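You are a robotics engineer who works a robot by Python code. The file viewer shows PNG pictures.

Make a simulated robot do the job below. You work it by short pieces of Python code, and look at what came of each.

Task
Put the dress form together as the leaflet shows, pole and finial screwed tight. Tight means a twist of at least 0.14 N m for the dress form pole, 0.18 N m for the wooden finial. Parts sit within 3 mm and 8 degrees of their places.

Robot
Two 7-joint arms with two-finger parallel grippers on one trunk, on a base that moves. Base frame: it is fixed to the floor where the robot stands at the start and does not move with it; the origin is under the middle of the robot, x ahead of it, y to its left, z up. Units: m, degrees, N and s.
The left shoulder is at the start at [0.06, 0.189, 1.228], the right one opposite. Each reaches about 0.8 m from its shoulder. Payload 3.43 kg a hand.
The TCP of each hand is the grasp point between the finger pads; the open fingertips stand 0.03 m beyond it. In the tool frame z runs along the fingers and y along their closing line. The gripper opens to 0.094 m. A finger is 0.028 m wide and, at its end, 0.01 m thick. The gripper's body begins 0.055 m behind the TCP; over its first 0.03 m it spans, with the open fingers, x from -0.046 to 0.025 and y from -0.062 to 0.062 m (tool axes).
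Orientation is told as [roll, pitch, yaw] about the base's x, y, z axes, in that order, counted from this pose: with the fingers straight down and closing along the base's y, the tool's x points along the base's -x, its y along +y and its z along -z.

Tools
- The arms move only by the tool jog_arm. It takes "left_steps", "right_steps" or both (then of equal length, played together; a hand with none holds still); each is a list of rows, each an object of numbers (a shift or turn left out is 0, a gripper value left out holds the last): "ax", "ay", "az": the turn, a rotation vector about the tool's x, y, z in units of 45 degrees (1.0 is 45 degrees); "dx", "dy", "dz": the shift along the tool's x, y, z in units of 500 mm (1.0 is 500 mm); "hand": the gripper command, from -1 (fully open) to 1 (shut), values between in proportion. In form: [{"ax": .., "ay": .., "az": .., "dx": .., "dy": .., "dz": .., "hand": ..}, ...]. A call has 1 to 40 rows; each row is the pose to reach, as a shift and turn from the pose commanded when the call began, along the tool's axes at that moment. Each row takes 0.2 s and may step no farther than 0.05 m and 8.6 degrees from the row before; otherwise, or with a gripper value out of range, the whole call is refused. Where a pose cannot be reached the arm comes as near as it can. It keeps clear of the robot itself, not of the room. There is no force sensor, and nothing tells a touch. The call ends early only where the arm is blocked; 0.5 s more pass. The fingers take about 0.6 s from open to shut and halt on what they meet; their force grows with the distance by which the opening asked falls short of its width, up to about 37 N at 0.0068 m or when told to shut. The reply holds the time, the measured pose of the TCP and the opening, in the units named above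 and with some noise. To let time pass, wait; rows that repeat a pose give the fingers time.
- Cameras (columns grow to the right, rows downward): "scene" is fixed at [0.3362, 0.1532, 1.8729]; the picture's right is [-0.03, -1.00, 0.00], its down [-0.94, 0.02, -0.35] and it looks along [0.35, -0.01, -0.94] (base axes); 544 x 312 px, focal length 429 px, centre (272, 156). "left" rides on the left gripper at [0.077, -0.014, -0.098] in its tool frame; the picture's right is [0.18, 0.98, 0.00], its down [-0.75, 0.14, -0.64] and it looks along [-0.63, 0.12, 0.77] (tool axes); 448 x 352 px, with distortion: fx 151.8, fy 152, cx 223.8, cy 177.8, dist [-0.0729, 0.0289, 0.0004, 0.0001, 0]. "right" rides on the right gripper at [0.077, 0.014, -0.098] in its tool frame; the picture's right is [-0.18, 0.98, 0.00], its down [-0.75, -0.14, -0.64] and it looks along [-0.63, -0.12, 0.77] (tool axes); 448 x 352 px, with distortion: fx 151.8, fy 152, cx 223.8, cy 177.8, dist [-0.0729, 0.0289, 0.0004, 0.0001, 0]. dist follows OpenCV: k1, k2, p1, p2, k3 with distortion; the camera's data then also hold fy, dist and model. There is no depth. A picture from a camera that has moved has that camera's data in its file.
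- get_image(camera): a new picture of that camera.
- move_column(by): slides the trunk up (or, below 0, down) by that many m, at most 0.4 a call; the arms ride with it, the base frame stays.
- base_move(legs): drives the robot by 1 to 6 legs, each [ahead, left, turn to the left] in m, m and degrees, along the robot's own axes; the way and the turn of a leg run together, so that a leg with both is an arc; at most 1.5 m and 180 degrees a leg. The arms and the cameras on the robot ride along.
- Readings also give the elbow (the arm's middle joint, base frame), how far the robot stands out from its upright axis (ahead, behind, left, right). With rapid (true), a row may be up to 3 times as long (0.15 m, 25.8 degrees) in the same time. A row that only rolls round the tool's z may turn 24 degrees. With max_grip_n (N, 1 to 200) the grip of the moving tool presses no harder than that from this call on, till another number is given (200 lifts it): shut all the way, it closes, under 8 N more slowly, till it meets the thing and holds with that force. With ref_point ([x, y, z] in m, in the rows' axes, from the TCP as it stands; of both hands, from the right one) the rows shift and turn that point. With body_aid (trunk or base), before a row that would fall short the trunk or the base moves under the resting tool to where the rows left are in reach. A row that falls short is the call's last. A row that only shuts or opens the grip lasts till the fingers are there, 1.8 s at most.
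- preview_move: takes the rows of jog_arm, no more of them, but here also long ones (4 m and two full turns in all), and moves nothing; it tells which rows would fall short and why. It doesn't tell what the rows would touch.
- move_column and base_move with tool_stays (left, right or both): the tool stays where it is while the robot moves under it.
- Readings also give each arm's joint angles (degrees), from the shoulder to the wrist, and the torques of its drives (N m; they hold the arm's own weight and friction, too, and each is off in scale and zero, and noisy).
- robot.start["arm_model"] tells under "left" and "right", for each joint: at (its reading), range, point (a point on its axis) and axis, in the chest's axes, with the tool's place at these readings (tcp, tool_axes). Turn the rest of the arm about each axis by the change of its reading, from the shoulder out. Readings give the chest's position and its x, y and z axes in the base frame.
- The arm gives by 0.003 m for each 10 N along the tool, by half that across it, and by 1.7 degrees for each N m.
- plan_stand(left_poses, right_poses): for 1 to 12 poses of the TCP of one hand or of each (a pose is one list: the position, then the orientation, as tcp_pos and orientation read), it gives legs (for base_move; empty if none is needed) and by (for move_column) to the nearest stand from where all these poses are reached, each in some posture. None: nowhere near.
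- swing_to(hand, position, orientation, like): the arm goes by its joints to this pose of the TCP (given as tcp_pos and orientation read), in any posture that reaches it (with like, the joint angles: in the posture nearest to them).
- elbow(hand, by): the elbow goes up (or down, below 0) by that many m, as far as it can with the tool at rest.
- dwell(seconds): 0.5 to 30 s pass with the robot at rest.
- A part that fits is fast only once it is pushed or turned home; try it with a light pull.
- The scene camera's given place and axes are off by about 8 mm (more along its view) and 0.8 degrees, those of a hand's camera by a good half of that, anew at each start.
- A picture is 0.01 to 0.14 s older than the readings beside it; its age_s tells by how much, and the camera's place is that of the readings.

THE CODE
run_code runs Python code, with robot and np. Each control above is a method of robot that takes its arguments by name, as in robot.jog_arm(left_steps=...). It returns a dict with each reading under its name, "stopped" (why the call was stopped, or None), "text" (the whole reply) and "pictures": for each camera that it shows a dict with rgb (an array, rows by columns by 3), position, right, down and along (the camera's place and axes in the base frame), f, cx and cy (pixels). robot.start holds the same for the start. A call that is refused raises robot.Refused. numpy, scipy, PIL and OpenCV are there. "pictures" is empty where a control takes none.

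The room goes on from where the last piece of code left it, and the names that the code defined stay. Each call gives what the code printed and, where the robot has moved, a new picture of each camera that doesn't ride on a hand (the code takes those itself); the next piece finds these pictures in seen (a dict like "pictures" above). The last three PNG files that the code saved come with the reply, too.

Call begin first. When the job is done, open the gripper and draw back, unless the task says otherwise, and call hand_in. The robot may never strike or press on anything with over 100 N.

Request:
begin()

```text
The code runs in /workdir/runs/start0.
t: 0.0
left_tcp_pos: [0.3617, 0.25, 1.1612]
left_orientation: [0.1, 0.1, 0.0]
left_grip_width: 0.0941
left_joint angles: [11.4, 2.4, 14.9, 116.4, 0.0, 46.4, -11.4]
left_joint torques: [-0.06, -5.69, -7.96, -5.79, 0.0, -0.01, 0.02]
left_elbow: [0.1453, 0.2046, 1.5296]
right_tcp_pos: [0.3446, -0.0582, 1.1213]
right_orientation: [0.1, 0.1, 0.0]
right_grip_width: 0.0941
right_joint angles: [-24.6, 11.7, 8.8, 121.9, 0.0, 37.6, 24.6]
right_joint torques: [0.14, -8.08, -6.14, -4.13, -0.03, -0.08, -0.04]
right_elbow: [0.1676, -0.137, 1.5184]
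trunk travel left (down, up): [-0.8, 0.19]
robot x, y, heading: [-0.0004, -0.0005, 0.1]
stands out: [0.41, 0.23, 0.312, 0.275]
chest position: [0.0018, 0.0009, 1.2284]
chest axes: [[1.0, 0.0, -0.001], [0.0, 1.0, -0.0005], [0.001, 0.0005, 1.0]]
at 0 s; pictures: scene
```

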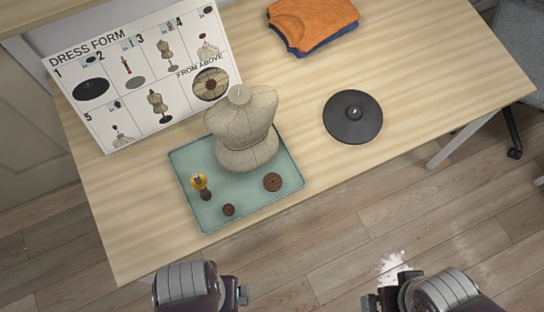

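```python
import json, cv2
from PIL import Image
print(robot.start.keys())
print(robot.start['text'])
print(json.dumps(robot.start['arm_model'],indent=0) if 0 else robot.start['arm_model'])
def save(p,name,scale=2):
    im=Image.fromarray(p['rgb']); im=im.resize((int(im.width*scale),int(im.height*scale)),Image.LANCZOS); im.save(name)
for c in ['scene','left','right']:
    r=robot.get_image(camera=c)
    p=r['pictures'][c]
    print({k:v for k,v in p.items() if k!='rgb'})
    save(p,c+'.png',3 if c=='scene' else 2)
```

```text
dict_keys(['stopped', 'text', 't', 'left_tcp_pos', 'left_orientation', 'left_grip_width', 'left_joint angles', 'left_joint torques', 'left_elbow', 'right_tcp_pos', 'right_orientation', 'right_grip_width', 'right_joint angles', 'right_joint torques', 'right_elbow', 'trunk travel left (down, up)', 'robot x, y, heading', 'stands out', 'chest position', 'chest axes', 'pictures', 'arm_model'])
t: 0.0
left_tcp_pos: [0.3617, 0.25, 1.1612]
left_orientation: [0.1, 0.1, 0.0]
left_grip_width: 0.0941
left_joint angles: [11.4, 2.4, 14.9, 116.4, 0.0, 46.4, -11.4]
left_joint torques: [-0.06, -5.69, -7.96, -5.79, 0.0, -0.01, 0.02]
left_elbow: [0.1453, 0.2046, 1.5296]
right_tcp_pos: [0.3446, -0.0582, 1.1213]
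right_orientation: [0.1, 0.1, 0.0]
right_grip_width: 0.0941
right_joint angles: [-24.6, 11.7, 8.8, 121.9, 0.0, 37.6, 24.6]
right_joint torques: [0.14, -8.08, -6.14, -4.13, -0.03, -0.08, -0.04]
right_elbow: [0.1676, -0.137, 1.5184]
trunk travel left (down, up): [-0.8, 0.19]
robot x, y, heading: [-0.0004, -0.0005, 0.1]
stands out: [0.41, 0.23, 0.312, 0.275]
chest position: [0.0018, 0.0009, 1.2284]
chest axes: [[1.0, 0.0, -0.001], [0.0, 1.0, -0.0005], [0.001, 0.0005, 1.0]]
{'left': {'at': [11.41, 2.37, 14.86, 116.38, -0.01, 46.39, -11.41], 'range': [[-129.0, 129.0], [-18.0, 155.0], [-26.0, 95.0], [2.0, 147.0], [-164.0, 164.0], [-115.0, 55.0], [-172.0, 172.0]], 'point': [[0.0589, 0.1883, -0.0994], [0.0588, 0.1882, 0.0006], [0.0651, 0.1894, 0.1592], [0.1435, 0.2052, 0.3006], [0.2284, 0.2224, 0.2661], [0.3591, 0.2488, 0.1394], [0.3591, 0.2488, 0.0694]], 'axis': [[-0.001, -0.0005, 1.0], [-0.1979, 0.9802, 0.0003], [-0.1979, 0.9802, 0.0003], [-0.1979, 0.9802, 0.0003], [-0.7104, -0.1436, 0.689], [-0.1978, 0.9802, 0.0004], [-0.001, -0.0006, 1.0]], 'slides': [False, False, False, False, False, False, False], 'tcp': [0.3593, 0.2489, -0.0656], 'tool_axes': [[-1.0, 0.0, -0.001], [0.0, 1.0, 0.0006], [0.001, 0.0006, -1.0]]}, 'right': {'at': [-24.65, 11.69, 8.78, 121.94, 0.01, 37.58, 24.63], 'range': [[-129.0, 129.0], [-18.0, 155.0], [-26.0, 95.0], [2.0, 147.0], [-164.0, 164.0], [-115.0, 55.0], [-172.0, 172.0]], 'point': [[0.0589, -0.1894, -0.0996], [0.0588, -0.1894, 0.0004], [0.0879, -0.1761, 0.1559], [0.1677, -0.1394, 0.2926], [0.2408, -0.1059, 0.2452], [0.3429, -0.0591, 0.0996], [0.3429, -0.059, 0.0296]], 'axis': [[0.001, 0.0005, -1.0], [-0.4171, 0.9089, 0.0], [-0.4171, 0.9089, 0.0], [-0.4171, 0.9089, 0.0], [0.5551, 0.2548, -0.7918], [-0.4169, 0.909, 0.0002], [0.001, 0.0007, -1.0]], 'slides':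 [False, False, False, False, False, False, False], 'tcp': [0.3431, -0.059, -0.1054], 'tool_axes': [[-1.0, -0.0002, -0.001], [-0.0002, 1.0, 0.0007], [0.001, 0.0007, -1.0]]}}
{'position': array([0.3362, 0.1532, 1.8729]), 'right': array([-0.026 , -0.9997,  0.    ]), 'down': array([-0.9378,  0.0244, -0.3463]), 'along': array([ 0.3462, -0.009 , -0.9381]), 'f': 428.6, 'cx': 272.0, 'cy': 156.0, 'age_s': 0.115}
{'position': array([0.2855, 0.237 , 1.2596]), 'right': array([-1.842e-01,  9.829e-01, -1.000e-04]), 'down': array([0.7548, 0.1415, 0.6405]), 'along': array([ 0.6296,  0.118 , -0.7679]), 'f': 151.8, 'cx': 223.8, 'cy': 177.8, 'fy': 152.0, 'dist': array([-0.0729,  0.0289,  0.0004,  0.0001,  0.    ]), 'model': 'radial', 'age_s': 0.03}
{'position': array([ 0.2679, -0.044 ,  1.2187]), 'right': array([ 0.1837,  0.9829, -0.0025]), 'down': array([ 0.7551, -0.1394,  0.6407]), 'along': array([ 0.6295, -0.1195, -0.7678]), 'f': 151.8, 'cx': 223.8, 'cy': 177.8, 'fy': 152.0, 'dist': array([-0.0729,  0.0289,  0.0004,  0.0001,  0.    ]), 'model': 'radial', 'age_s': 0.049}
at 0 s; pictures: scene.png, left.png, right.png
```

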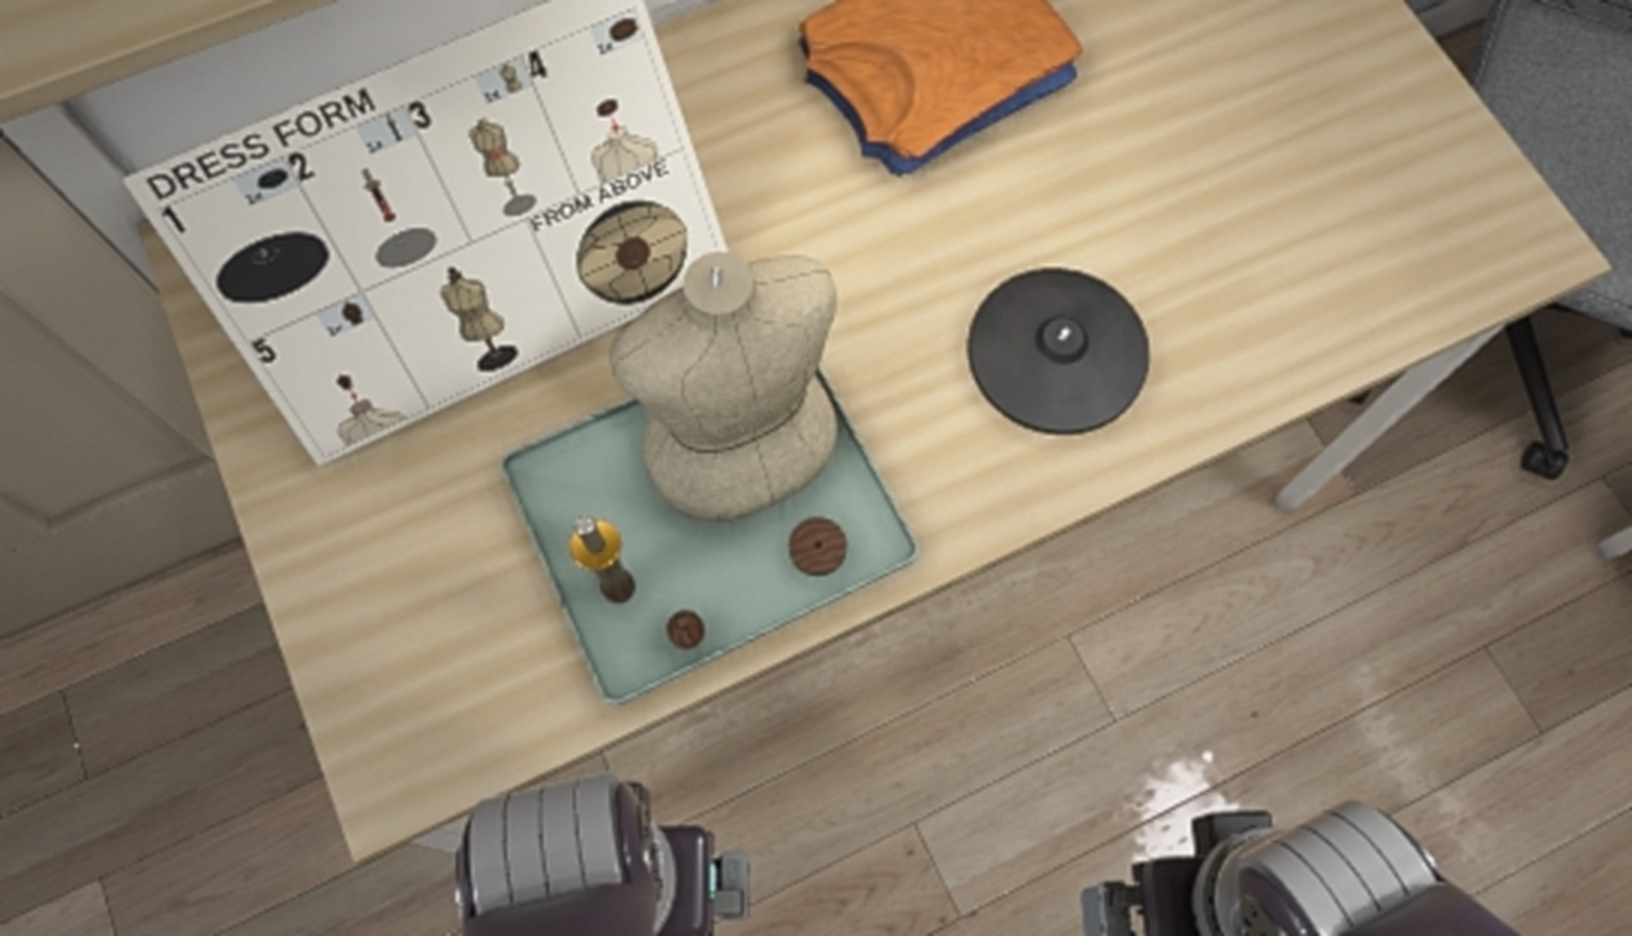

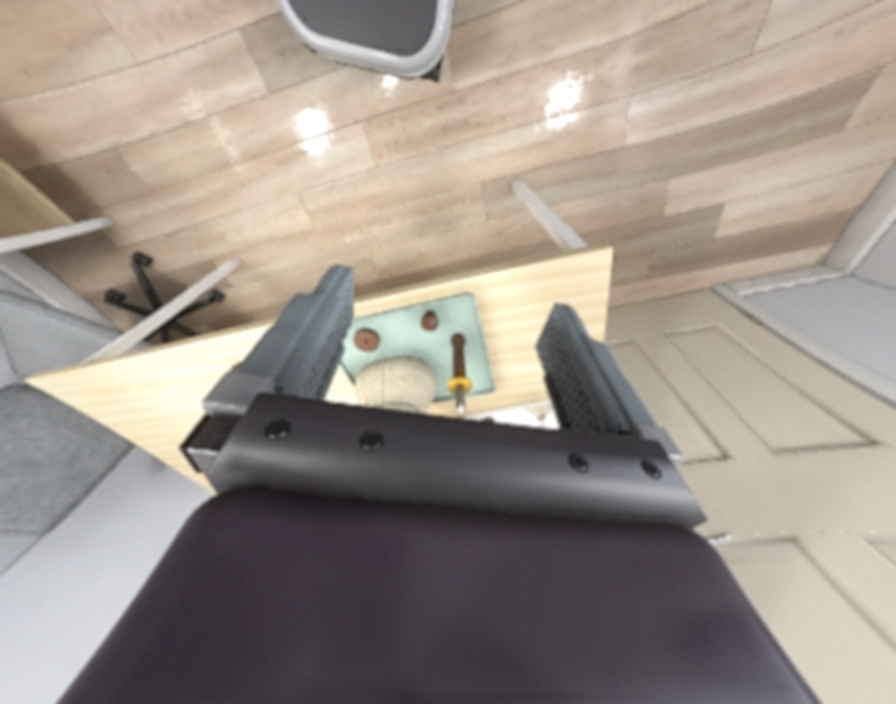

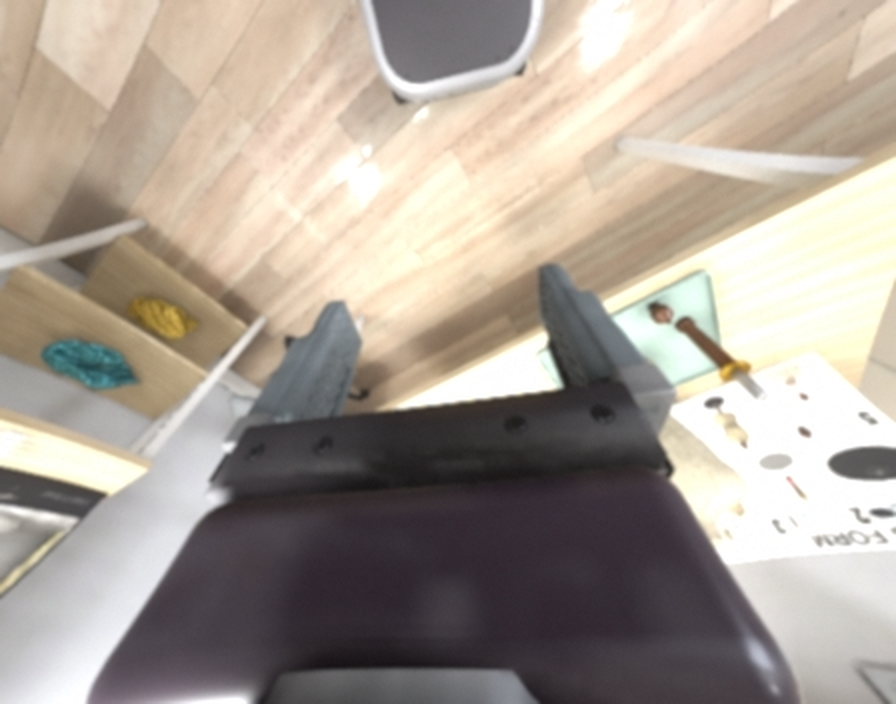

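```python
ims=[robot.get_image(camera='scene')['pictures']['scene'] for i in range(6)]
S0=dict(ims[0]); avg=np.mean([i['rgb'].astype(float) for i in ims],0).astype(np.uint8); S0['rgb']=avg
def crop(p,box,name,scale=6):
    im=Image.fromarray(p['rgb'] if isinstance(p,dict) else p).crop(box); im=im.resize((int(im.width*scale),int(im.height*scale)),Image.BICUBIC); im.save(name)
crop(S0,(35,0,255,160),'a.png',7)
crop(S0,(160,75,400,240),'b.png',6)
```

```text
at 0 s; pictures: a.png, b.png
```

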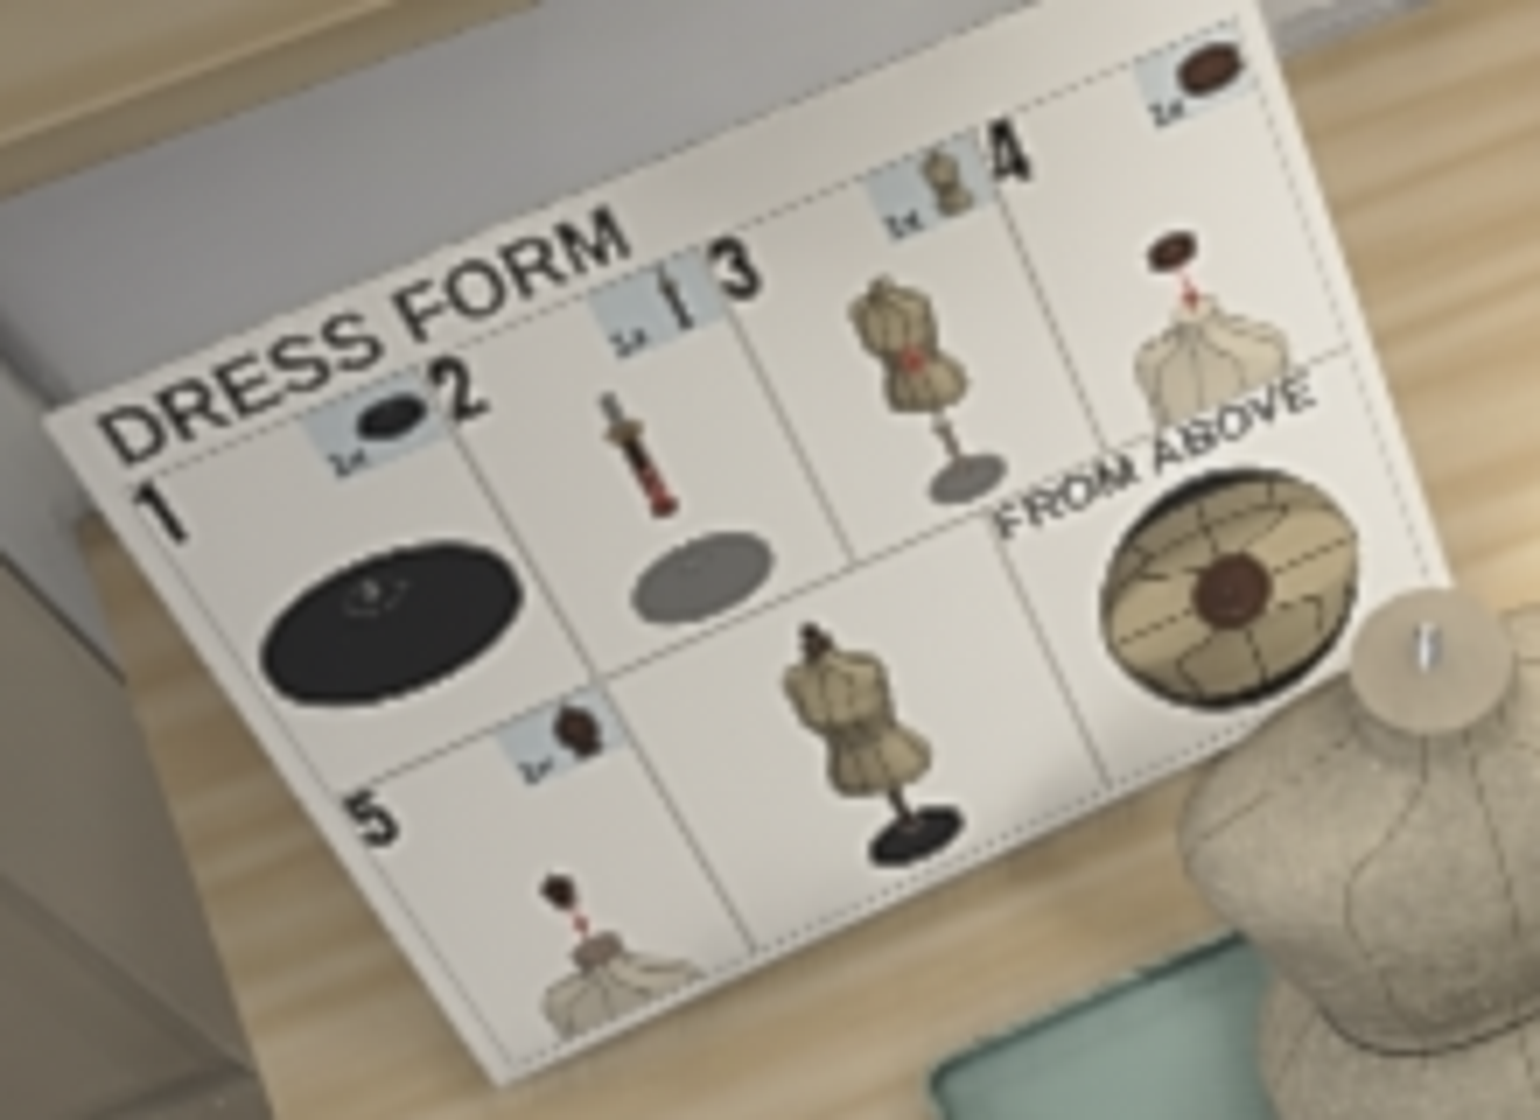

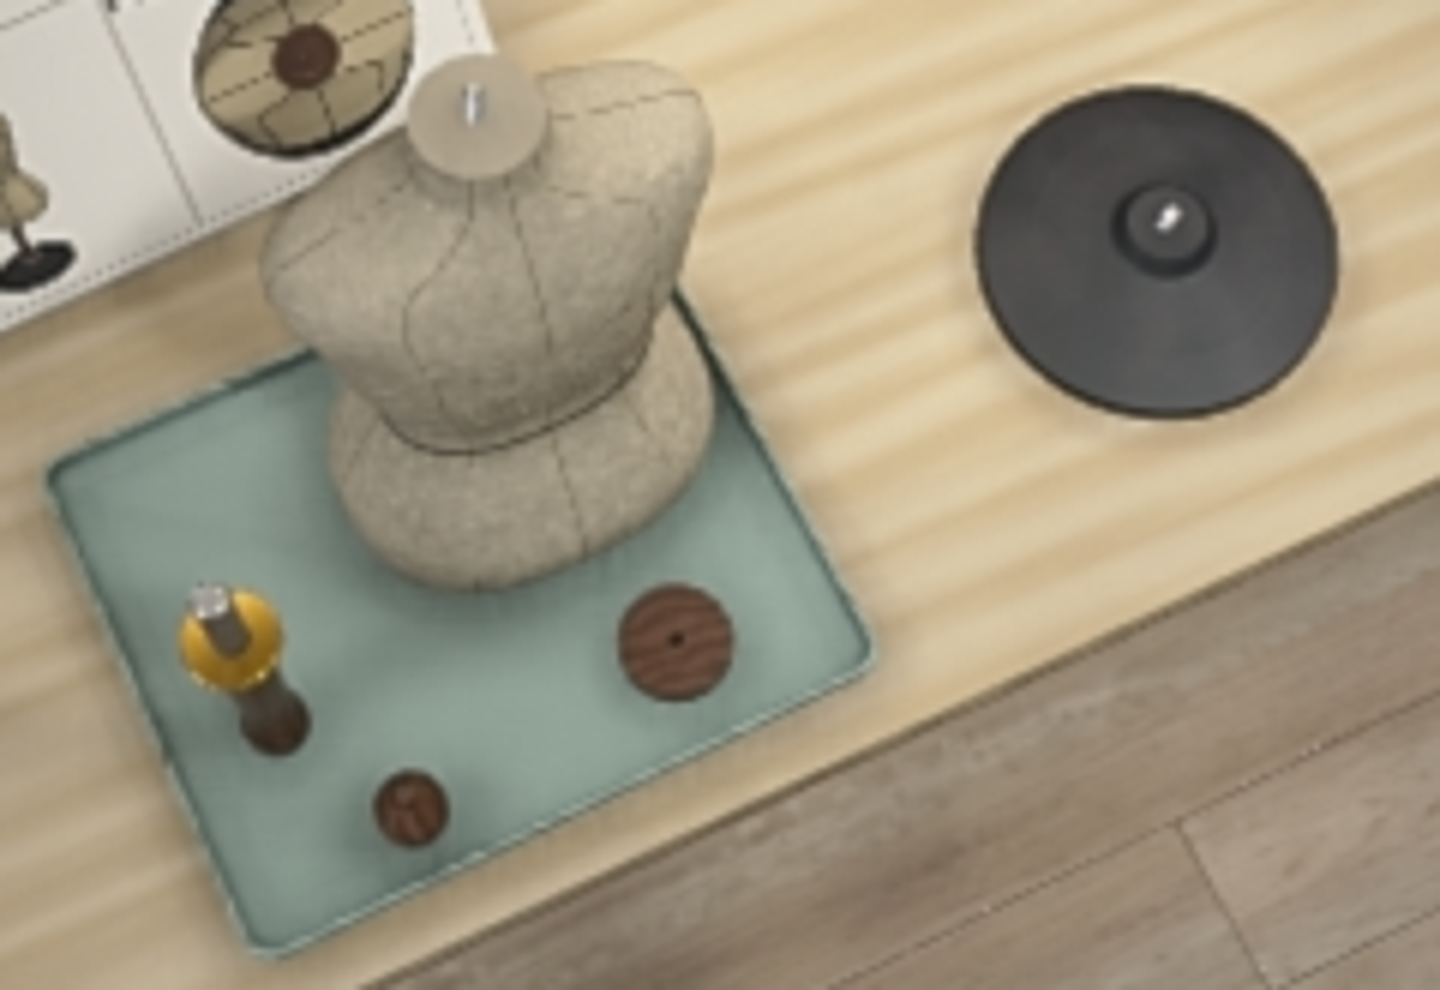

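```python
from scipy.spatial.transform import Rotation as Rot
np.set_printoptions(precision=4,suppress=True,linewidth=160)
def camR(p):
    M=np.array([p['right'],p['down'],p['along']],float).T
    U,_,Vt=np.linalg.svd(M); return U@Vt
def camK(p):
    return np.array([[p['f'],0,p['cx']],[0,p.get('fy',p['f']),p['cy']],[0,0,1.]]), np.array(p.get('dist',np.zeros(5)),float)
def ray(p,uv):
    K,d=camK(p)
    x=cv2.undistortPointsIter(np.array([[uv]],float),K,d,None,None,(cv2.TERM_CRITERIA_COUNT|cv2.TERM_CRITERIA_EPS,100,1e-10))[0,0]
    v=camR(p)@np.array([x[0],x[1],1.]); return np.array(p['position'],float),v/np.linalg.norm(v)
def proj(p,X):
    X=np.atleast_2d(np.array(X,float)); K,d=camK(p)
    c=(X-p['position'])@camR(p)
    x=c[:,0]/c[:,2]; y=c[:,1]/c[:,2]; r2=x*x+y*y
    k=1+d[0]*r2+d[1]*r2*r2+d[4]*r2**3
    xd=x*k+2*d[2]*x*y+d[3]*(r2+2*x*x); yd=y*k+d[2]*(r2+2*y*y)+2*d[3]*x*y
    return np.stack([K[0,0]*xd+K[0,2],K[1,1]*yd+K[1,2]],1)
def onz(p,uv,z):
    o,v=ray(p,uv); return o+v*(z-o[2])/v[2]
def tri(obs):
    A=np.zeros((3,3));b=np.zeros(3)
    for p,uv in obs:
        o,v=ray(p,uv);M=np.eye(3)-np.outer(v,v);A+=M;b+=M@o
    X=np.linalg.solve(A,b)
    return X,[np.round(proj(p,X)[0]-uv,1) for p,uv in obs]
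L0=robot.get_image(camera='left')['pictures']['left'];R0=robot.get_image(camera='right')['pictures']['right']
print('corner',tri([(S0,(118,287)),(L0,(305.5,123.5))]))
print('corner2',tri([(S0,(536,89.5)),(L0,(12,190))]))
print('tray corner',tri([(S0,(203,233.5)),(L0,(236,147)),(R0,(354,136))]))
print('cap',tri([(S0,(272.5,181.5)),(L0,(183,170))]))
print('finial',tri([(S0,(228.5,209.5)),(L0,(215,160)),(R0,(330,156))]))
print('pole top',tri([(S0,(195,175)),(L0,(230,205)),(R0,(380,196.5))]))
print('pole collar',tri([(S0,(198.5,181.5)),(L0,(230,192)),(R0,(367,185))]))
print('pole foot',tri([(S0,(206,195)),(L0,(229,170)),(R0,(343,163))]))
```

```text
corner (array([0.4074, 0.5299, 0.7759]), [array([-0.4,  0.5]), array([-0.4,  0.3])])
corner2 (array([ 0.9254, -0.623 ,  0.7796]), [array([-0.4, -0.3]), array([-0.5, -0.2])])
tray corner (array([0.5339, 0.3259, 0.7775]), [array([-0.6,  0.1]), array([-0.5,  0.1]), array([ 0. , -0.2])])
cap (array([0.6668, 0.144 , 0.7823]), [array([-0.3, -0.1]), array([-0.2, -0.1])])
finial (array([0.5926, 0.2603, 0.7883]), [array([-0.6, -0.1]), array([-0.3, -0.4]), array([-0. ,  0.3])])
pole top (array([0.6363, 0.321 , 0.9501]), [array([-0.7, -0.3]), array([-0.4, -1.8]), array([0.7, 1.7])])
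pole collar (array([0.636 , 0.3217, 0.8992]), [array([-0.9, -0.1]), array([-0.6, -0.5]), array([0.2, 0.3])])
pole foot (array([0.6351, 0.3208, 0.7811]), [array([-0.7, -0.2]), array([-0.6, -0. ]), array([ 0.2, -0.3])])
at 0 s; pictures: none, as the robot has not moved
```

```python
for n,uv,z in [('c1',(118,287),.772),('c2',(536,89.5),.772),('base',(353,117),.78),('base l',(322.5,117),.78),('base r',(383,117),.78),('stud',(354.5,112),.80),('tray1',(203,234),.78),('tray2',(305.5,184),.78),('tray3',(167.5,154.5),.78),
  ('leaf1',(106.5,154.5),.772),('leaf2',(243,85),.772),('hipL',(215,150),.79),('hipR',(279,142),.79),('neck',(239.5,94.5),1.1),('neck',(239.5,94.5),1.05),('neckL',(228,94.5),1.07),('neckR',(251,94.5),1.07),('capL',(263,182),.785),('capR',(282.3,182),.785),('finL',(222.3,210),.79),('finR',(234.8,210),.79)]:
    print(n,onz(S0,uv,z))
```

```text
c1 [0.4089 0.5303 0.772 ]
c2 [ 0.9283 -0.6292  0.772 ]
base [ 0.8505 -0.0881  0.78  ]
base l [ 0.8527 -0.0023  0.78  ]
base r [ 0.8483 -0.1724  0.78  ]
stud [ 0.8562 -0.0892  0.8   ]
tray1 [0.5324 0.3239 0.78  ]
tray2 [0.658  0.0559 0.78  ]
tray3 [0.7513 0.4269 0.78  ]
leaf1 [0.7586 0.5961 0.772 ]
leaf2 [0.9653 0.2214 0.772 ]
hipL [0.7571 0.2966 0.79  ]
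hipR [0.776  0.1227 0.79  ]
neck [0.7562 0.2083 1.1   ]
neck [0.7833 0.2118 1.05  ]
neckL [0.7731 0.2346 1.07  ]
neckR [0.7718 0.1862 1.07  ]
capL [0.665  0.1685 0.785 ]
capR [0.6636 0.1174 0.785 ]
finL [0.5911 0.2745 0.79  ]
finR [0.5902 0.2424 0.79  ]
at 0 s; pictures: none, as the robot has not moved
```

```python
r=robot.move_column(by=0.15); print(r['text'])
r=robot.base_move(legs=[[0,0,24],[0.24,-0.22,0]]); print(r['text'])
for c in ['left','right']:
    p=robot.get_image(camera=c)['pictures'][c]; save(p,c+'.png',2)
```

```text
t: 2.3
left_tcp_pos: [0.3617, 0.2509, 1.3104]
left_orientation: [0.0, 0.1, 0.0]
left_grip_width: 0.0941
left_joint angles: [11.4, 2.2, 15.0, 116.0, 0.0, 46.8, -11.4]
left_joint torques: [0.09, -6.04, -8.13, -6.03, -0.02, 0.07, -0.02]
left_elbow: [0.1439, 0.2045, 1.6782]
right_tcp_pos: [0.3457, -0.0574, 1.2705]
right_orientation: [0.0, 0.1, 0.0]
right_grip_width: 0.0941
right_joint angles: [-24.7, 12.0, 8.1, 122.2, 0.0, 37.8, 24.7]
right_joint torques: [0.12, -8.39, -6.35, -4.12, -0.04, 0.02, -0.05]
right_elbow: [0.1691, -0.1396, 1.671]
trunk travel left (down, up): [-0.95, 0.04]
robot x, y, heading: [-0.0004, -0.0005, 0.1]
stands out: [0.411, 0.23, 0.312, 0.275]
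chest position: [0.0014, 0.0009, 1.3768]
chest axes: [[1.0, 0.0, -0.0012], [0.0, 1.0, -0.0006], [0.0012, 0.0006, 1.0]]
t: 6.3
left_tcp_pos: [0.5442, 0.2717, 1.3113]
left_orientation: [0.0, 0.3, 23.8]
left_grip_width: 0.0941
left_joint angles: [11.4, 2.2, 15.0, 116.0, 0.0, 46.9, -11.4]
left_joint torques: [0.09, -5.99, -7.87, -5.37, -0.06, 0.0, 0.02]
left_elbow: [0.3615, 0.1436, 1.6765]
right_tcp_pos: [0.6537, -0.0171, 1.2701]
right_orientation: [0.0, 0.2, 23.9]
right_grip_width: 0.0941
right_joint angles: [-24.6, 12.0, 8.1, 122.2, 0.0, 37.9, 24.6]
right_joint torques: [-0.09, -8.57, -6.14, -4.02, 0.02, -0.08, -0.06]
right_elbow: [0.5237, -0.1618, 1.6682]
trunk travel left (down, up): [-0.949, 0.041]
robot x, y, heading: [0.3102, -0.1038, 23.7]
stands out: [0.412, 0.251, 0.311, 0.276]
chest position: [0.3151, -0.1015, 1.3757]
chest axes: [[0.9146, 0.4043, -0.002], [-0.4043, 0.9146, 0.0001], [0.0019, 0.0007, 1.0]]
at 6 s; pictures: scene, left.png, right.png
```

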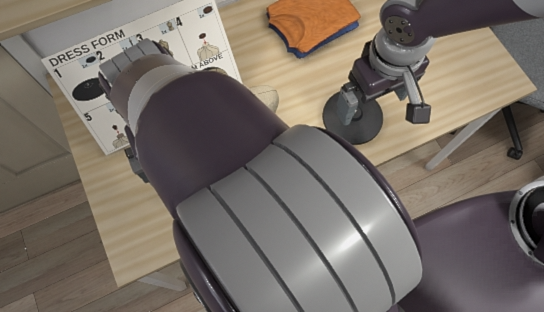

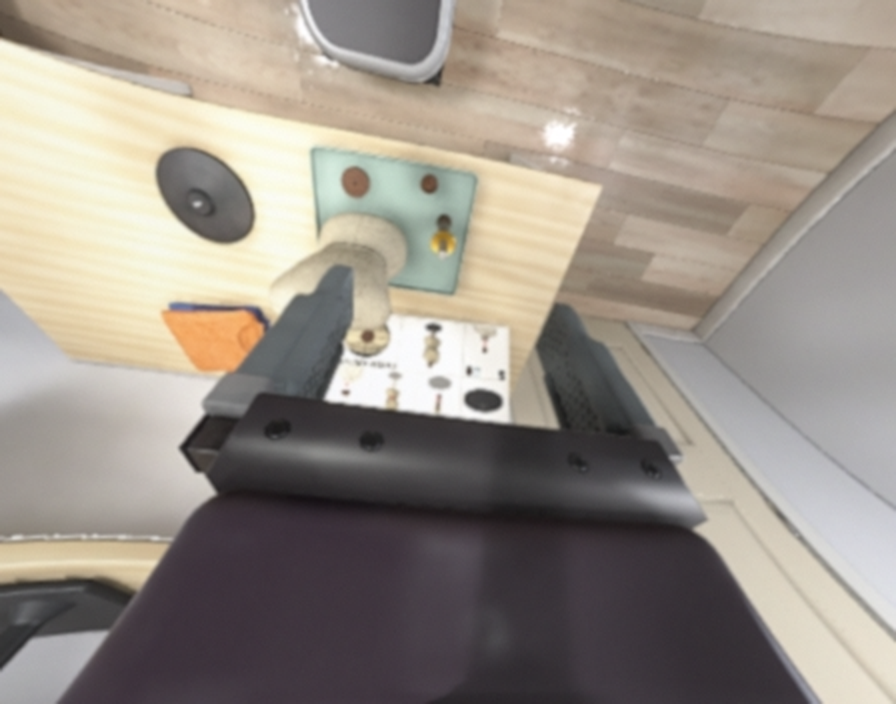

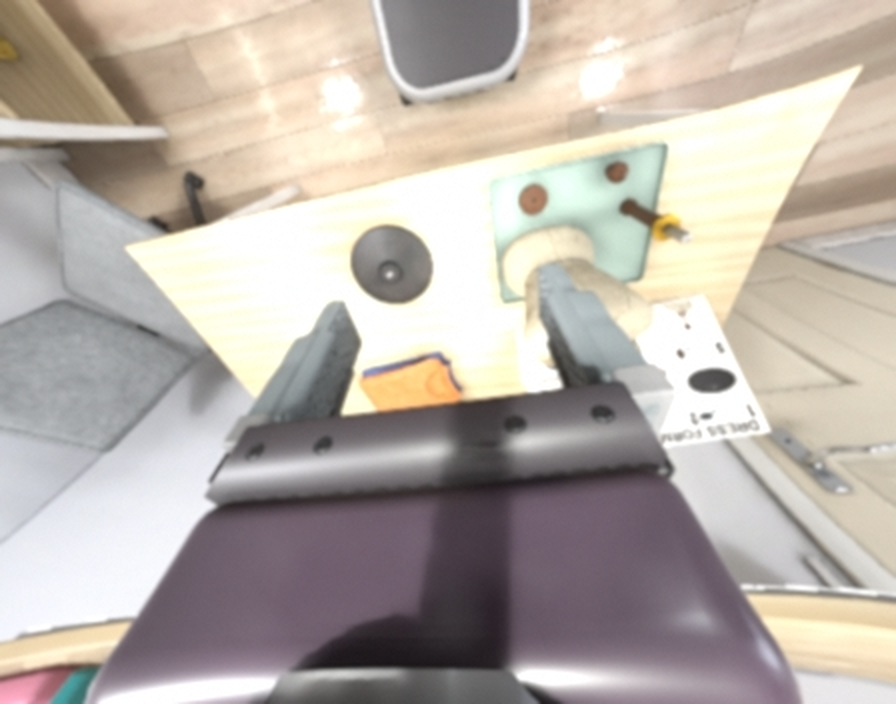

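```python
from scipy.optimize import least_squares
R00=np.diag([-1.,1,-1])
def Rm(o): return Rot.from_euler('xyz',o,degrees=True).as_matrix()@R00
def ori(R): return Rot.from_matrix(R@R00.T).as_euler('xyz',degrees=True)
def Rz(a): return Rot.from_euler('z',a,degrees=True).as_matrix()
H=24.0
TU=Rz(H)
def T2B(u,v,z): return TU@np.array([u,v,z],float)
def B2T(p): return TU.T@np.array(p,float)
def rd(): return robot.get_image(camera='scene')
def meas(h,n=5):
    rs=[rd() for i in range(n)]
    p=np.mean([r[h+'_tcp_pos'] for r in rs],0)
    R=Rot.from_matrix(np.array([Rm(r[h+'_orientation']) for r in rs])).mean().as_matrix()
    return p,R
rs=[rd() for i in range(12)]
for k in ['left_tcp_pos','left_orientation','left_grip_width','left_joint angles','left_joint torques','right_joint torques','chest position','robot x, y, heading','t']:
    a=np.array([r[k] for r in rs]); print(k,a.mean(0),a.std(0))
AM=robot.start['arm_model']
def fk(h,q,pts=False):
    m=AM[h]; R=np.eye(3); t=np.zeros(3); P=[]
    for i in range(7):
        a=np.array(m['axis'][i]);a=a/np.linalg.norm(a);p=np.array(m['point'][i])
        P.append(R@p+t)
        Ri=Rot.from_rotvec(a*np.radians(q[i]-m['at'][i])).as_matrix()
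        t=t+R@(p-Ri@p); R=R@Ri
    p=R@np.array(m['tcp'])+t; Rt=R@np.array(m['tool_axes']).T
    return (p,Rt,np.array(P)) if pts else (p,Rt)
def chest(r): return np.array(r['chest position']),np.array(r['chest axes']).T
r=rs[-1]
print(r['chest axes'])
for h in ['left','right']:
    p,R=fk(h,r[h+'_joint angles']); c,C=chest(r)
    print(c+C@p,c+C.T@p,r[h+'_tcp_pos'],ori(C@R))
```

```text
Traceback (most recent call last):
  File "code6", line 19, in <module>
    a=np.array([r[k] for r in rs]); print(k,a.mean(0),a.std(0))
                ~^^^
KeyError: 'left_tcp_pos'
at 6 s; pictures: none, as the robot has not moved
```

```python
print(rs[0].keys(), rs[0]['text'])
r=robot.dwell(seconds=0.5); print(r.keys())
def rd(): return robot.dwell(seconds=0.5)
rs=[rd() for i in range(12)]
for k in ['left_tcp_pos','left_orientation','left_grip_width','left_joint angles','left_joint torques','right_joint torques','chest position','robot x, y, heading','t']:
    a=np.array([r[k] for r in rs]); print(k,a.mean(0),a.std(0))
AM=robot.start['arm_model']
def fk(h,q,pts=False):
    m=AM[h]; R=np.eye(3); t=np.zeros(3); P=[]
    for i in range(7):
        a=np.array(m['axis'][i]);a=a/np.linalg.norm(a);p=np.array(m['point'][i])
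        P.append(R@p+t)
        Ri=Rot.from_rotvec(a*np.radians(q[i]-m['at'][i])).as_matrix()
        t=t+R@(p-Ri@p); R=R@Ri
    p=R@np.array(m['tcp'])+t; Rt=R@np.array(m['tool_axes']).T
    return (p,Rt,np.array(P)) if pts else (p,Rt)
def chest(r): return np.array(r['chest position']),np.array(r['chest axes']).T
r=rs[-1]
print(r['chest axes'])
for h in ['left','right']:
    p,R=fk(h,r[h+'_joint angles']); c,C=chest(r)
    print(c+C@p,c+C.T@p,r[h+'_tcp_pos'],ori(C@R))
```

```text
dict_keys(['stopped', 'text', 'taken', 'pictures']) taken
dict_keys(['stopped', 'text', 't', 'left_tcp_pos', 'left_orientation', 'left_grip_width', 'left_joint angles', 'left_joint torques', 'left_elbow', 'right_tcp_pos', 'right_orientation', 'right_grip_width', 'right_joint angles', 'right_joint torques', 'right_elbow', 'trunk travel left (down, up)', 'robot x, y, heading', 'stands out', 'chest position', 'chest axes', 'pictures'])
left_tcp_pos [0.5417 0.2714 1.3097] [0.0001 0.     0.    ]
left_orientation [-0.0083  0.2    23.85  ] [0.0276 0.     0.05  ]
left_grip_width 0.0941 0.0
left_joint angles [ 11.4   2.2  15.  116.    0.   46.8 -11.4] [0. 0. 0. 0. 0. 0. 0.]
left_joint torques [ 0.0808 -5.6225 -7.9217 -5.7333 -0.0075 -0.0208  0.0067] [0.0956 0.0889 0.1036 0.0582 0.0179 0.0144 0.0125]
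right_joint torques [ 0.0017 -8.0283 -6.1758 -4.1758 -0.0458 -0.0808 -0.0425] [0.0518 0.0782 0.0585 0.0797 0.0111 0.0086 0.0101]
chest position [ 0.3136 -0.1022  1.3759] [0.0001 0.     0.    ]
robot x, y, heading [ 0.3102 -0.1037 23.8   ] [0. 0. 0.]
t 10.083333333333336 1.764857564287334
[[0.9146, 0.4044, -0.001], [-0.4044, 0.9146, -0.0005], [0.0007, 0.0009, 1.0]]
[0.5421 0.271  1.3115] [ 0.7435 -0.02    1.3124] [0.5417, 0.2714, 1.3097] [-0.0025 -0.0013 23.86  ]
[ 0.6515 -0.0176  1.2715] [ 0.6038 -0.2952  1.272 ] [0.652, -0.016, 1.2722] [ 0.0006  0.0067 23.8525]
at 13 s; pictures: scene
```

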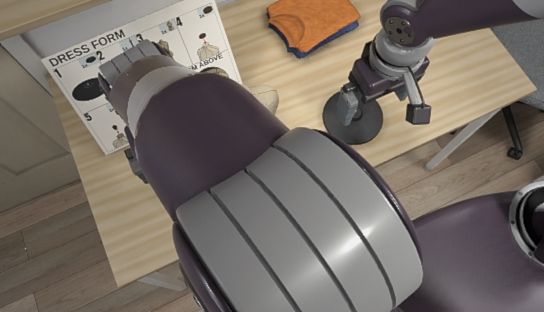

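```python
LAST=[r]
def rd(s=0.5):
    r=robot.dwell(seconds=s); LAST[0]=r; return r
def pose(h,r=None):
    r=r or LAST[0]; return np.array(r[h+'_tcp_pos']),Rm(r[h+'_orientation'])
CMD={}
def sync(h=None):
    r=rd()
    for k in ([h] if h else ['left','right']): CMD[k]=pose(k,r)
sync()
def RT(roll,pitch,yaw): return TU@Rm([roll,pitch,yaw])
def row(h,p,R,rv=None):
    p0,R0=CMD[h]
    d=R0.T@(p-p0)/0.5
    if rv is None: rv=Rot.from_matrix(R0.T@R).as_rotvec(degrees=True)
    rv=np.array(rv)/45
    return dict(dx=float(d[0]),dy=float(d[1]),dz=float(d[2]),ax=float(rv[0]),ay=float(rv[1]),az=float(rv[2]))
def show(r,hs=('left','right')):
    for h in hs:
        p,R=pose(h,r)
        print(h,'T',B2T(p),'ori',np.round(ori(TU.T@R),1),'w',r[h+'_grip_width'],'q',r[h+'_joint angles'],'tq',r[h+'_joint torques'],'err mm',np.round(B2T(p-CMD[h][0])*1000,1),np.round(Rot.from_matrix(R@CMD[h][1].T).as_rotvec(degrees=True),1))
    if r['stopped']: print('STOPPED',r['stopped'])
def mkrows(h,p,R,step,astep):
    p0,R0=CMD[h]
    rv=Rot.from_matrix(R0.T@R).as_rotvec(degrees=True)
    n=int(max(1,np.ceil(np.linalg.norm(p-p0)/step),np.ceil(np.linalg.norm(rv)/astep)))
    return [row(h,p0+(p-p0)*(i+1)/n,None,rv*(i+1)/n) for i in range(n)]
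def go(h,p=None,R=None,grip=None,step=0.025,astep=6,quiet=False,preview=False,**kw):
    p=CMD[h][0] if p is None else np.array(p,float); R=CMD[h][1] if R is None else R
    rows=mkrows(h,p,R,step,astep)
    if preview:
        r=robot.preview_move(**{h+'_steps':[rows[-1]] if len(rows)>40 else rows}); print(r['text']); return r
    if len(rows)>40:
        p0,R0=CMD[h]; rv=Rot.from_matrix(R0.T@R).as_rotvec()
        r=go(h,(p0+p)/2,R0@Rot.from_rotvec(rv/2).as_matrix(),grip,step,astep,True,**kw)
        if r['stopped']: return r
        return go(h,p,R,grip,step,astep,quiet,**kw)
    if grip is not None:
        for x in rows: x['hand']=float(grip)
    r=robot.jog_arm(**{h+'_steps':rows},**kw); LAST[0]=r
    CMD[h]=(p,R)
    if r['stopped']:
        print(r['text']); CMD[h]=pose(h,r)
    if not quiet: show(r,[h])
    return r
def pic(c,n=1):
    ps=[robot.get_image(camera=c)['pictures'][c] for i in range(n)]
    p=dict(ps[-1])
    if n>1: p['rgb']=np.round(np.mean([q['rgb'].astype(float) for q in ps],0)).astype(np.uint8)
    p['cam']=c
    if c!='scene': p['tcp']=pose(c)
    return p
def view(p,target,width,size=600,up=(0,0,1),name=None,aspect=1.0):
    # virtual pinhole view towards target; width = field width in m at the target
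    o=np.array(p['position'],float); a=np.array(target,float)-o; D=np.linalg.norm(a); a/=D
    up=np.array(up,float)
    rt=np.cross(a,up); rt/=np.linalg.norm(rt); dn=np.cross(a,rt)
    f=size*D/width; W=size; Hh=int(size*aspect)
    uu,vv=np.meshgrid(np.arange(W),np.arange(Hh))
    d=a+((uu-W/2)/f)[...,None]*rt+((vv-Hh/2)/f)[...,None]*dn
    uv=proj(p,o+d.reshape(-1,3)).reshape(Hh,W,2).astype(np.float32)
    im=cv2.remap(p['rgb'],uv[...,0],uv[...,1],cv2.INTER_CUBIC)
    v=dict(rgb=im,position=o,right=rt,down=dn,along=a,f=f,cx=W/2,cy=Hh/2,src=p)
    if name: Image.fromarray(im).save(name)
    return v
def mont(vs,name):
    ims=[v['rgb'] if isinstance(v,dict) else v for v in vs]
    h=max(i.shape[0] for i in ims)
    Image.fromarray(np.hstack([np.pad(i,((0,h-i.shape[0]),(0,0),(0,0))) for i in ims])).save(name)
POLE=np.array([0.636,0.3215,0.775]); BASE=np.array([0.851,-0.088,0.772]); TORSO=np.array([0.775,0.21,0.775]); CAP=np.array([0.6655,0.144,0.775]); FIN=np.array([0.5915,0.26,0.775])
for n in 'POLE BASE TORSO CAP FIN'.split(): print(n,B2T(eval(n)))
show(LAST[0]); print(B2T(LAST[0]['chest position']))
L1=pic('left',3);R1=pic('right',3)
mont([view(L1,TORSO+[0,0,.15],0.5,up=T2B(1,0,1)),view(R1,TORSO+[0,0,.15],0.5,up=T2B(1,0,1))],'a.png')
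```

```text
POLE [0.7118 0.035  0.775 ]
BASE [ 0.7416 -0.4265  0.772 ]
TORSO [ 0.7934 -0.1234  0.775 ]
CAP [ 0.6665 -0.1391  0.775 ]
FIN [ 0.6461 -0.0031  0.775 ]
left T [0.6053 0.0276 1.3097] ori [ 0.   0.2 -0.2] w 0.0941 q [11.4, 2.2, 15.0, 116.0, 0.0, 46.8, -11.4] tq [-0.09, -5.72, -7.97, -5.55, -0.02, -0.01, -0.01] err mm [0. 0. 0.] [0. 0. 0.]
right T [ 0.5891 -0.2798  1.2722] ori [ 0.   0.1 -0.1] w 0.0941 q [-24.6, 11.9, 8.1, 122.2, 0.0, 37.8, 24.6] tq [-0.03, -8.13, -6.12, -4.13, -0.05, -0.08, -0.06] err mm [0. 0. 0.] [0. 0. 0.]
[ 0.2449 -0.2209  1.3759]
at 13 s; pictures: scene, a.png
```

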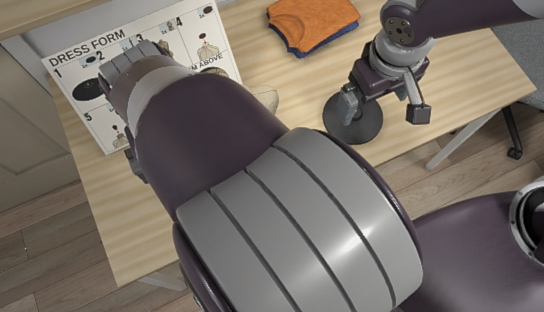

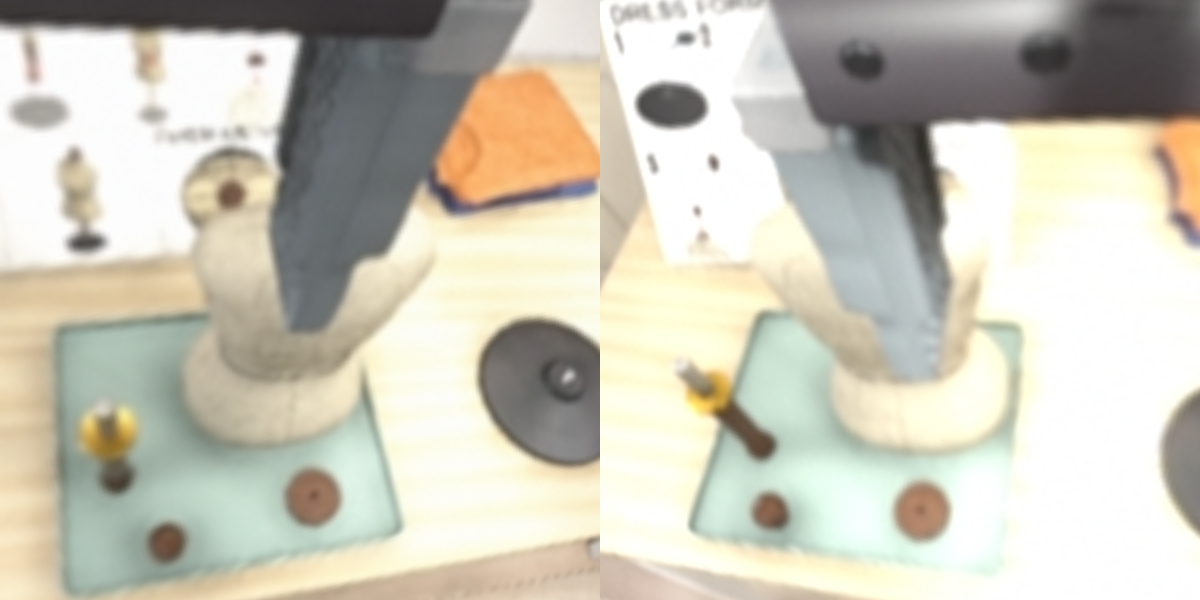

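```python
r=robot.base_move(legs=[[0.0,-0.17,0],[0.08,0,0]]); print(r['text'])
rd(2); sync(); show(LAST[0]); print(B2T(LAST[0]['chest position']))
L2=pic('left',3);R2=pic('right',3)
save(L2,'left.png');save(R2,'right.png')
```

```text
t: 16.1
left_tcp_pos: [0.6853, 0.1491, 1.3108]
left_orientation: [0.0, 0.3, 23.7]
left_grip_width: 0.0941
left_joint angles: [11.4, 2.1, 15.0, 116.2, 0.0, 46.8, -11.5]
left_joint torques: [0.47, -5.77, -7.9, -5.78, 0.03, -0.05, -0.04]
left_elbow: [0.5015, 0.0225, 1.6762]
right_tcp_pos: [0.795, -0.1401, 1.2709]
right_orientation: [0.0, 0.3, 23.8]
right_grip_width: 0.0941
right_joint angles: [-24.7, 11.8, 8.1, 122.3, 0.0, 37.8, 24.7]
right_joint torques: [-0.47, -8.16, -6.06, -4.07, -0.11, -0.12, -0.02]
right_elbow: [0.6638, -0.2889, 1.671]
trunk travel left (down, up): [-0.949, 0.041]
robot x, y, heading: [0.458, -0.2294, 23.8]
stands out: [0.413, 0.241, 0.312, 0.275]
chest position: [0.457, -0.224, 1.3772]
chest axes: [[0.9152, 0.403, -0.0035], [-0.403, 0.9152, -0.0003], [0.0031, 0.0017, 1.0]]
left T [ 0.6841 -0.142   1.3097] ori [-0.1  0.2 -0.2] w 0.0941 q [11.4, 2.2, 15.0, 116.0, 0.0, 46.8, -11.4] tq [0.17, -5.56, -7.81, -5.69, -0.03, 0.01, 0.03] err mm [0. 0. 0.] [0. 0. 0.]
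right T [ 0.666  -0.4493  1.2712] ori [ 0.   0.1 -0.2] w 0.0941 q [-24.6, 12.0, 8.0, 122.1, 0.0, 37.9, 24.6] tq [-0.03, -7.97, -6.17, -4.12, -0.03, -0.08, -0.04] err mm [0. 0. 0.] [0. 0. 0.]
[ 0.3228 -0.3889  1.3757]
at 19 s; pictures: scene, left.png, right.png
```

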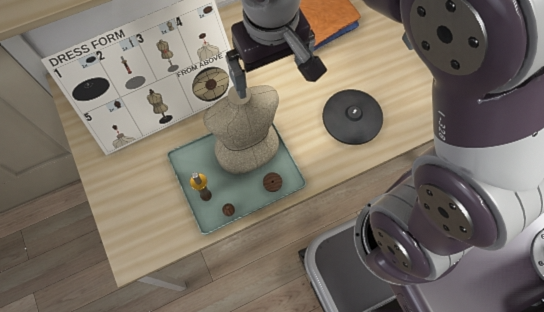

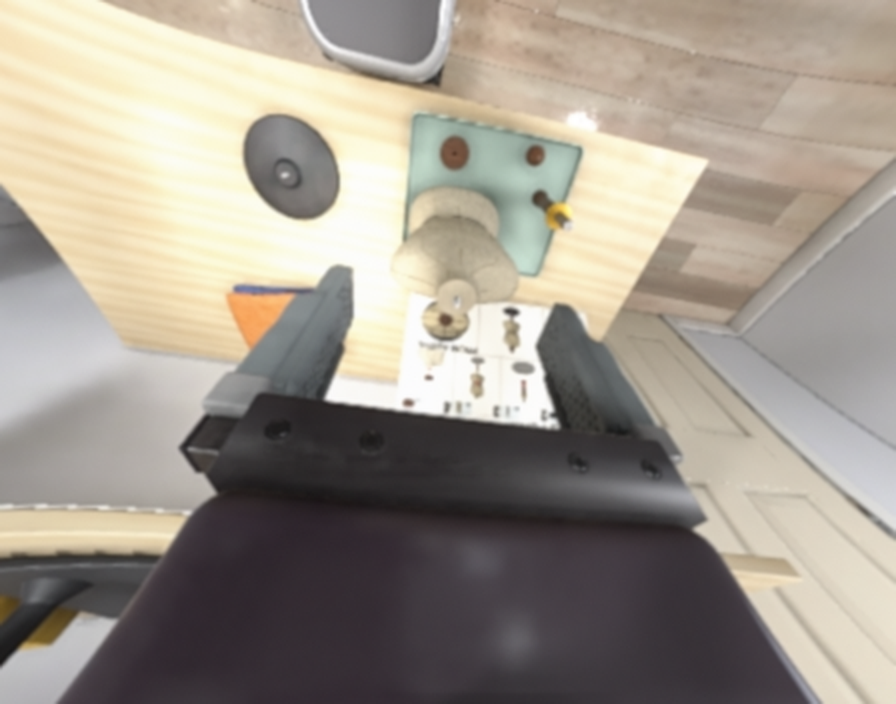

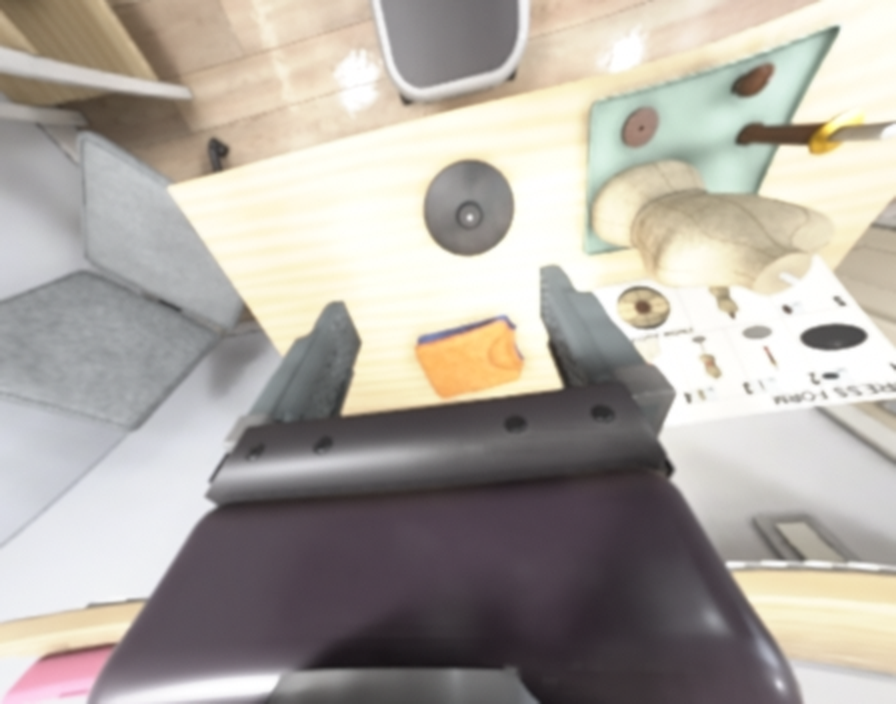

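```python
for n,p,uv in [('L1',L1,(30,270)),('L1b',L1,(30,290)),('L2',L2,(30,254)),('L2b',L2,(30,279)),('S',S0,(10,38)),('S',S0,(70,12)),('R2',R2,(420,283)),('R2b',R2,(420,320))]:
    o,v=ray(p,uv); o=B2T(o); v=B2T(v); print(n,o,[np.round(o[2]+v[2]/v[0]*(u-o[0]),3) for u in (0.9,1.0,1.1,1.2,1.3)])
X,e=tri([(S0,(239.3,94.5)),(L2,(228,148.5)),(R2,(390,136.5))]);print(B2T(X),e)
X,e=tri([(S0,(354.5,112)),(L2,(143,87.5)),(R2,(234.7,108.5))]);print(B2T(X),e)
```

```text
L1 [0.529  0.0144 1.4096] [np.float64(1.308), np.float64(1.28), np.float64(1.253), np.float64(1.225), np.float64(1.198)]
L1b [0.529  0.0144 1.4096] [np.float64(1.336), np.float64(1.316), np.float64(1.296), np.float64(1.276), np.float64(1.256)]
L2 [ 0.6072 -0.155   1.4099] [np.float64(1.308), np.float64(1.273), np.float64(1.239), np.float64(1.204), np.float64(1.169)]
L2b [ 0.6072 -0.155   1.4099] [np.float64(1.339), np.float64(1.315), np.float64(1.291), np.float64(1.267), np.float64(1.243)]
S [0.3694 0.0032 1.8729] [np.float64(1.32), np.float64(1.216), np.float64(1.112), np.float64(1.007), np.float64(0.903)]
S [0.3694 0.0032 1.8729] [np.float64(1.328), np.float64(1.225), np.float64(1.122), np.float64(1.02), np.float64(0.917)]
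R2 [ 0.5899 -0.4355  1.3686] [np.float64(1.298), np.float64(1.275), np.float64(1.253), np.float64(1.23), np.float64(1.207)]
R2b [ 0.5899 -0.4355  1.3686] [np.float64(1.334), np.float64(1.323), np.float64(1.312), np.float64(1.301), np.float64(1.29)]
[ 0.7833 -0.1167  1.0807] [array([-0.9,  1.6]), array([-1.4, -0.4]), array([0.7, 1.3])]
[ 0.7448 -0.4268  0.8022] [array([-0.6,  0.4]), array([-0.5,  0.1]), array([-0. , -0.1])]
at 19 s; pictures: none, as the robot has not moved
```

```python
go('left',T2B(0.66,0.045,1.30),RT(0,0,0))
r=robot.move_column(by=-0.15); rd(1); sync(); show(LAST[0])
go('left',T2B(0.68,0.045,1.03),RT(0,0,0))
go('right',T2B(0.74,-0.4265,0.95),RT(0,0,0))
rd()
L3=pic('left',3);R3=pic('right',3)
save(L3,'left.png');save(R3,'right.png')
mont([view(L3,POLE+[0,0,.14],0.12,up=T2B(1,0,1)),view(R3,BASE+[0,0,.02],0.2,up=T2B(1,0,1))],'a.png')
```

```text
left T [0.6582 0.0439 1.3027] ori [-0.2  0.2 -0.2] w 0.0941 q [41.7, 13.5, 13.7, 102.9, 0.0, 49.9, -41.7] tq [-0.03, -7.43, -8.99, -5.76, -0.02, 0.0, 0.04] err mm [-1.8 -1.1  2.7] [-0.3  0.1 -0.2]
left T [0.6598 0.0431 1.1535] ori [-0.2  0.2 -0.2] w 0.0941 q [41.8, 13.6, 13.7, 103.1, 0.0, 49.7, -41.8] tq [0.03, -7.34, -9.09, -5.85, -0.05, -0.03, 0.01] err mm [0. 0. 0.] [0. 0. 0.]
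right T [ 0.6672 -0.4493  1.1203] ori [-0.1  0.1 -0.2] w 0.0941 q [-24.6, 12.1, 8.4, 122.1, 0.0, 37.5, 24.6] tq [0.08, -8.04, -6.17, -4.09, -0.03, -0.08, -0.05] err mm [0. 0. 0.] [0. 0. 0.]
left T [0.6807 0.0471 1.0296] ori [0.2 0.  0.2] w 0.0941 q [39.9, 27.1, 21.9, 99.4, -0.2, 31.4, -39.4] tq [0.24, -9.41, -9.12, -4.28, -0.01, -0.1, -0.05] err mm [ 0.7  2.1 -0.4] [0.2 0.1 0.2]
right T [ 0.7369 -0.4258  0.9519] ori [-0.1  0.1 -0.2] w 0.0941 q [-23.4, 42.4, 16.2, 101.3, 0.0, 20.1, 23.3] tq [0.1, -13.27, -6.99, -2.54, -0.02, -0.15, -0.06] err mm [-3.1  0.7  1.9] [-0.1  0.1 -0.2]
at 30 s; pictures: scene, left.png, right.png, a.png
```

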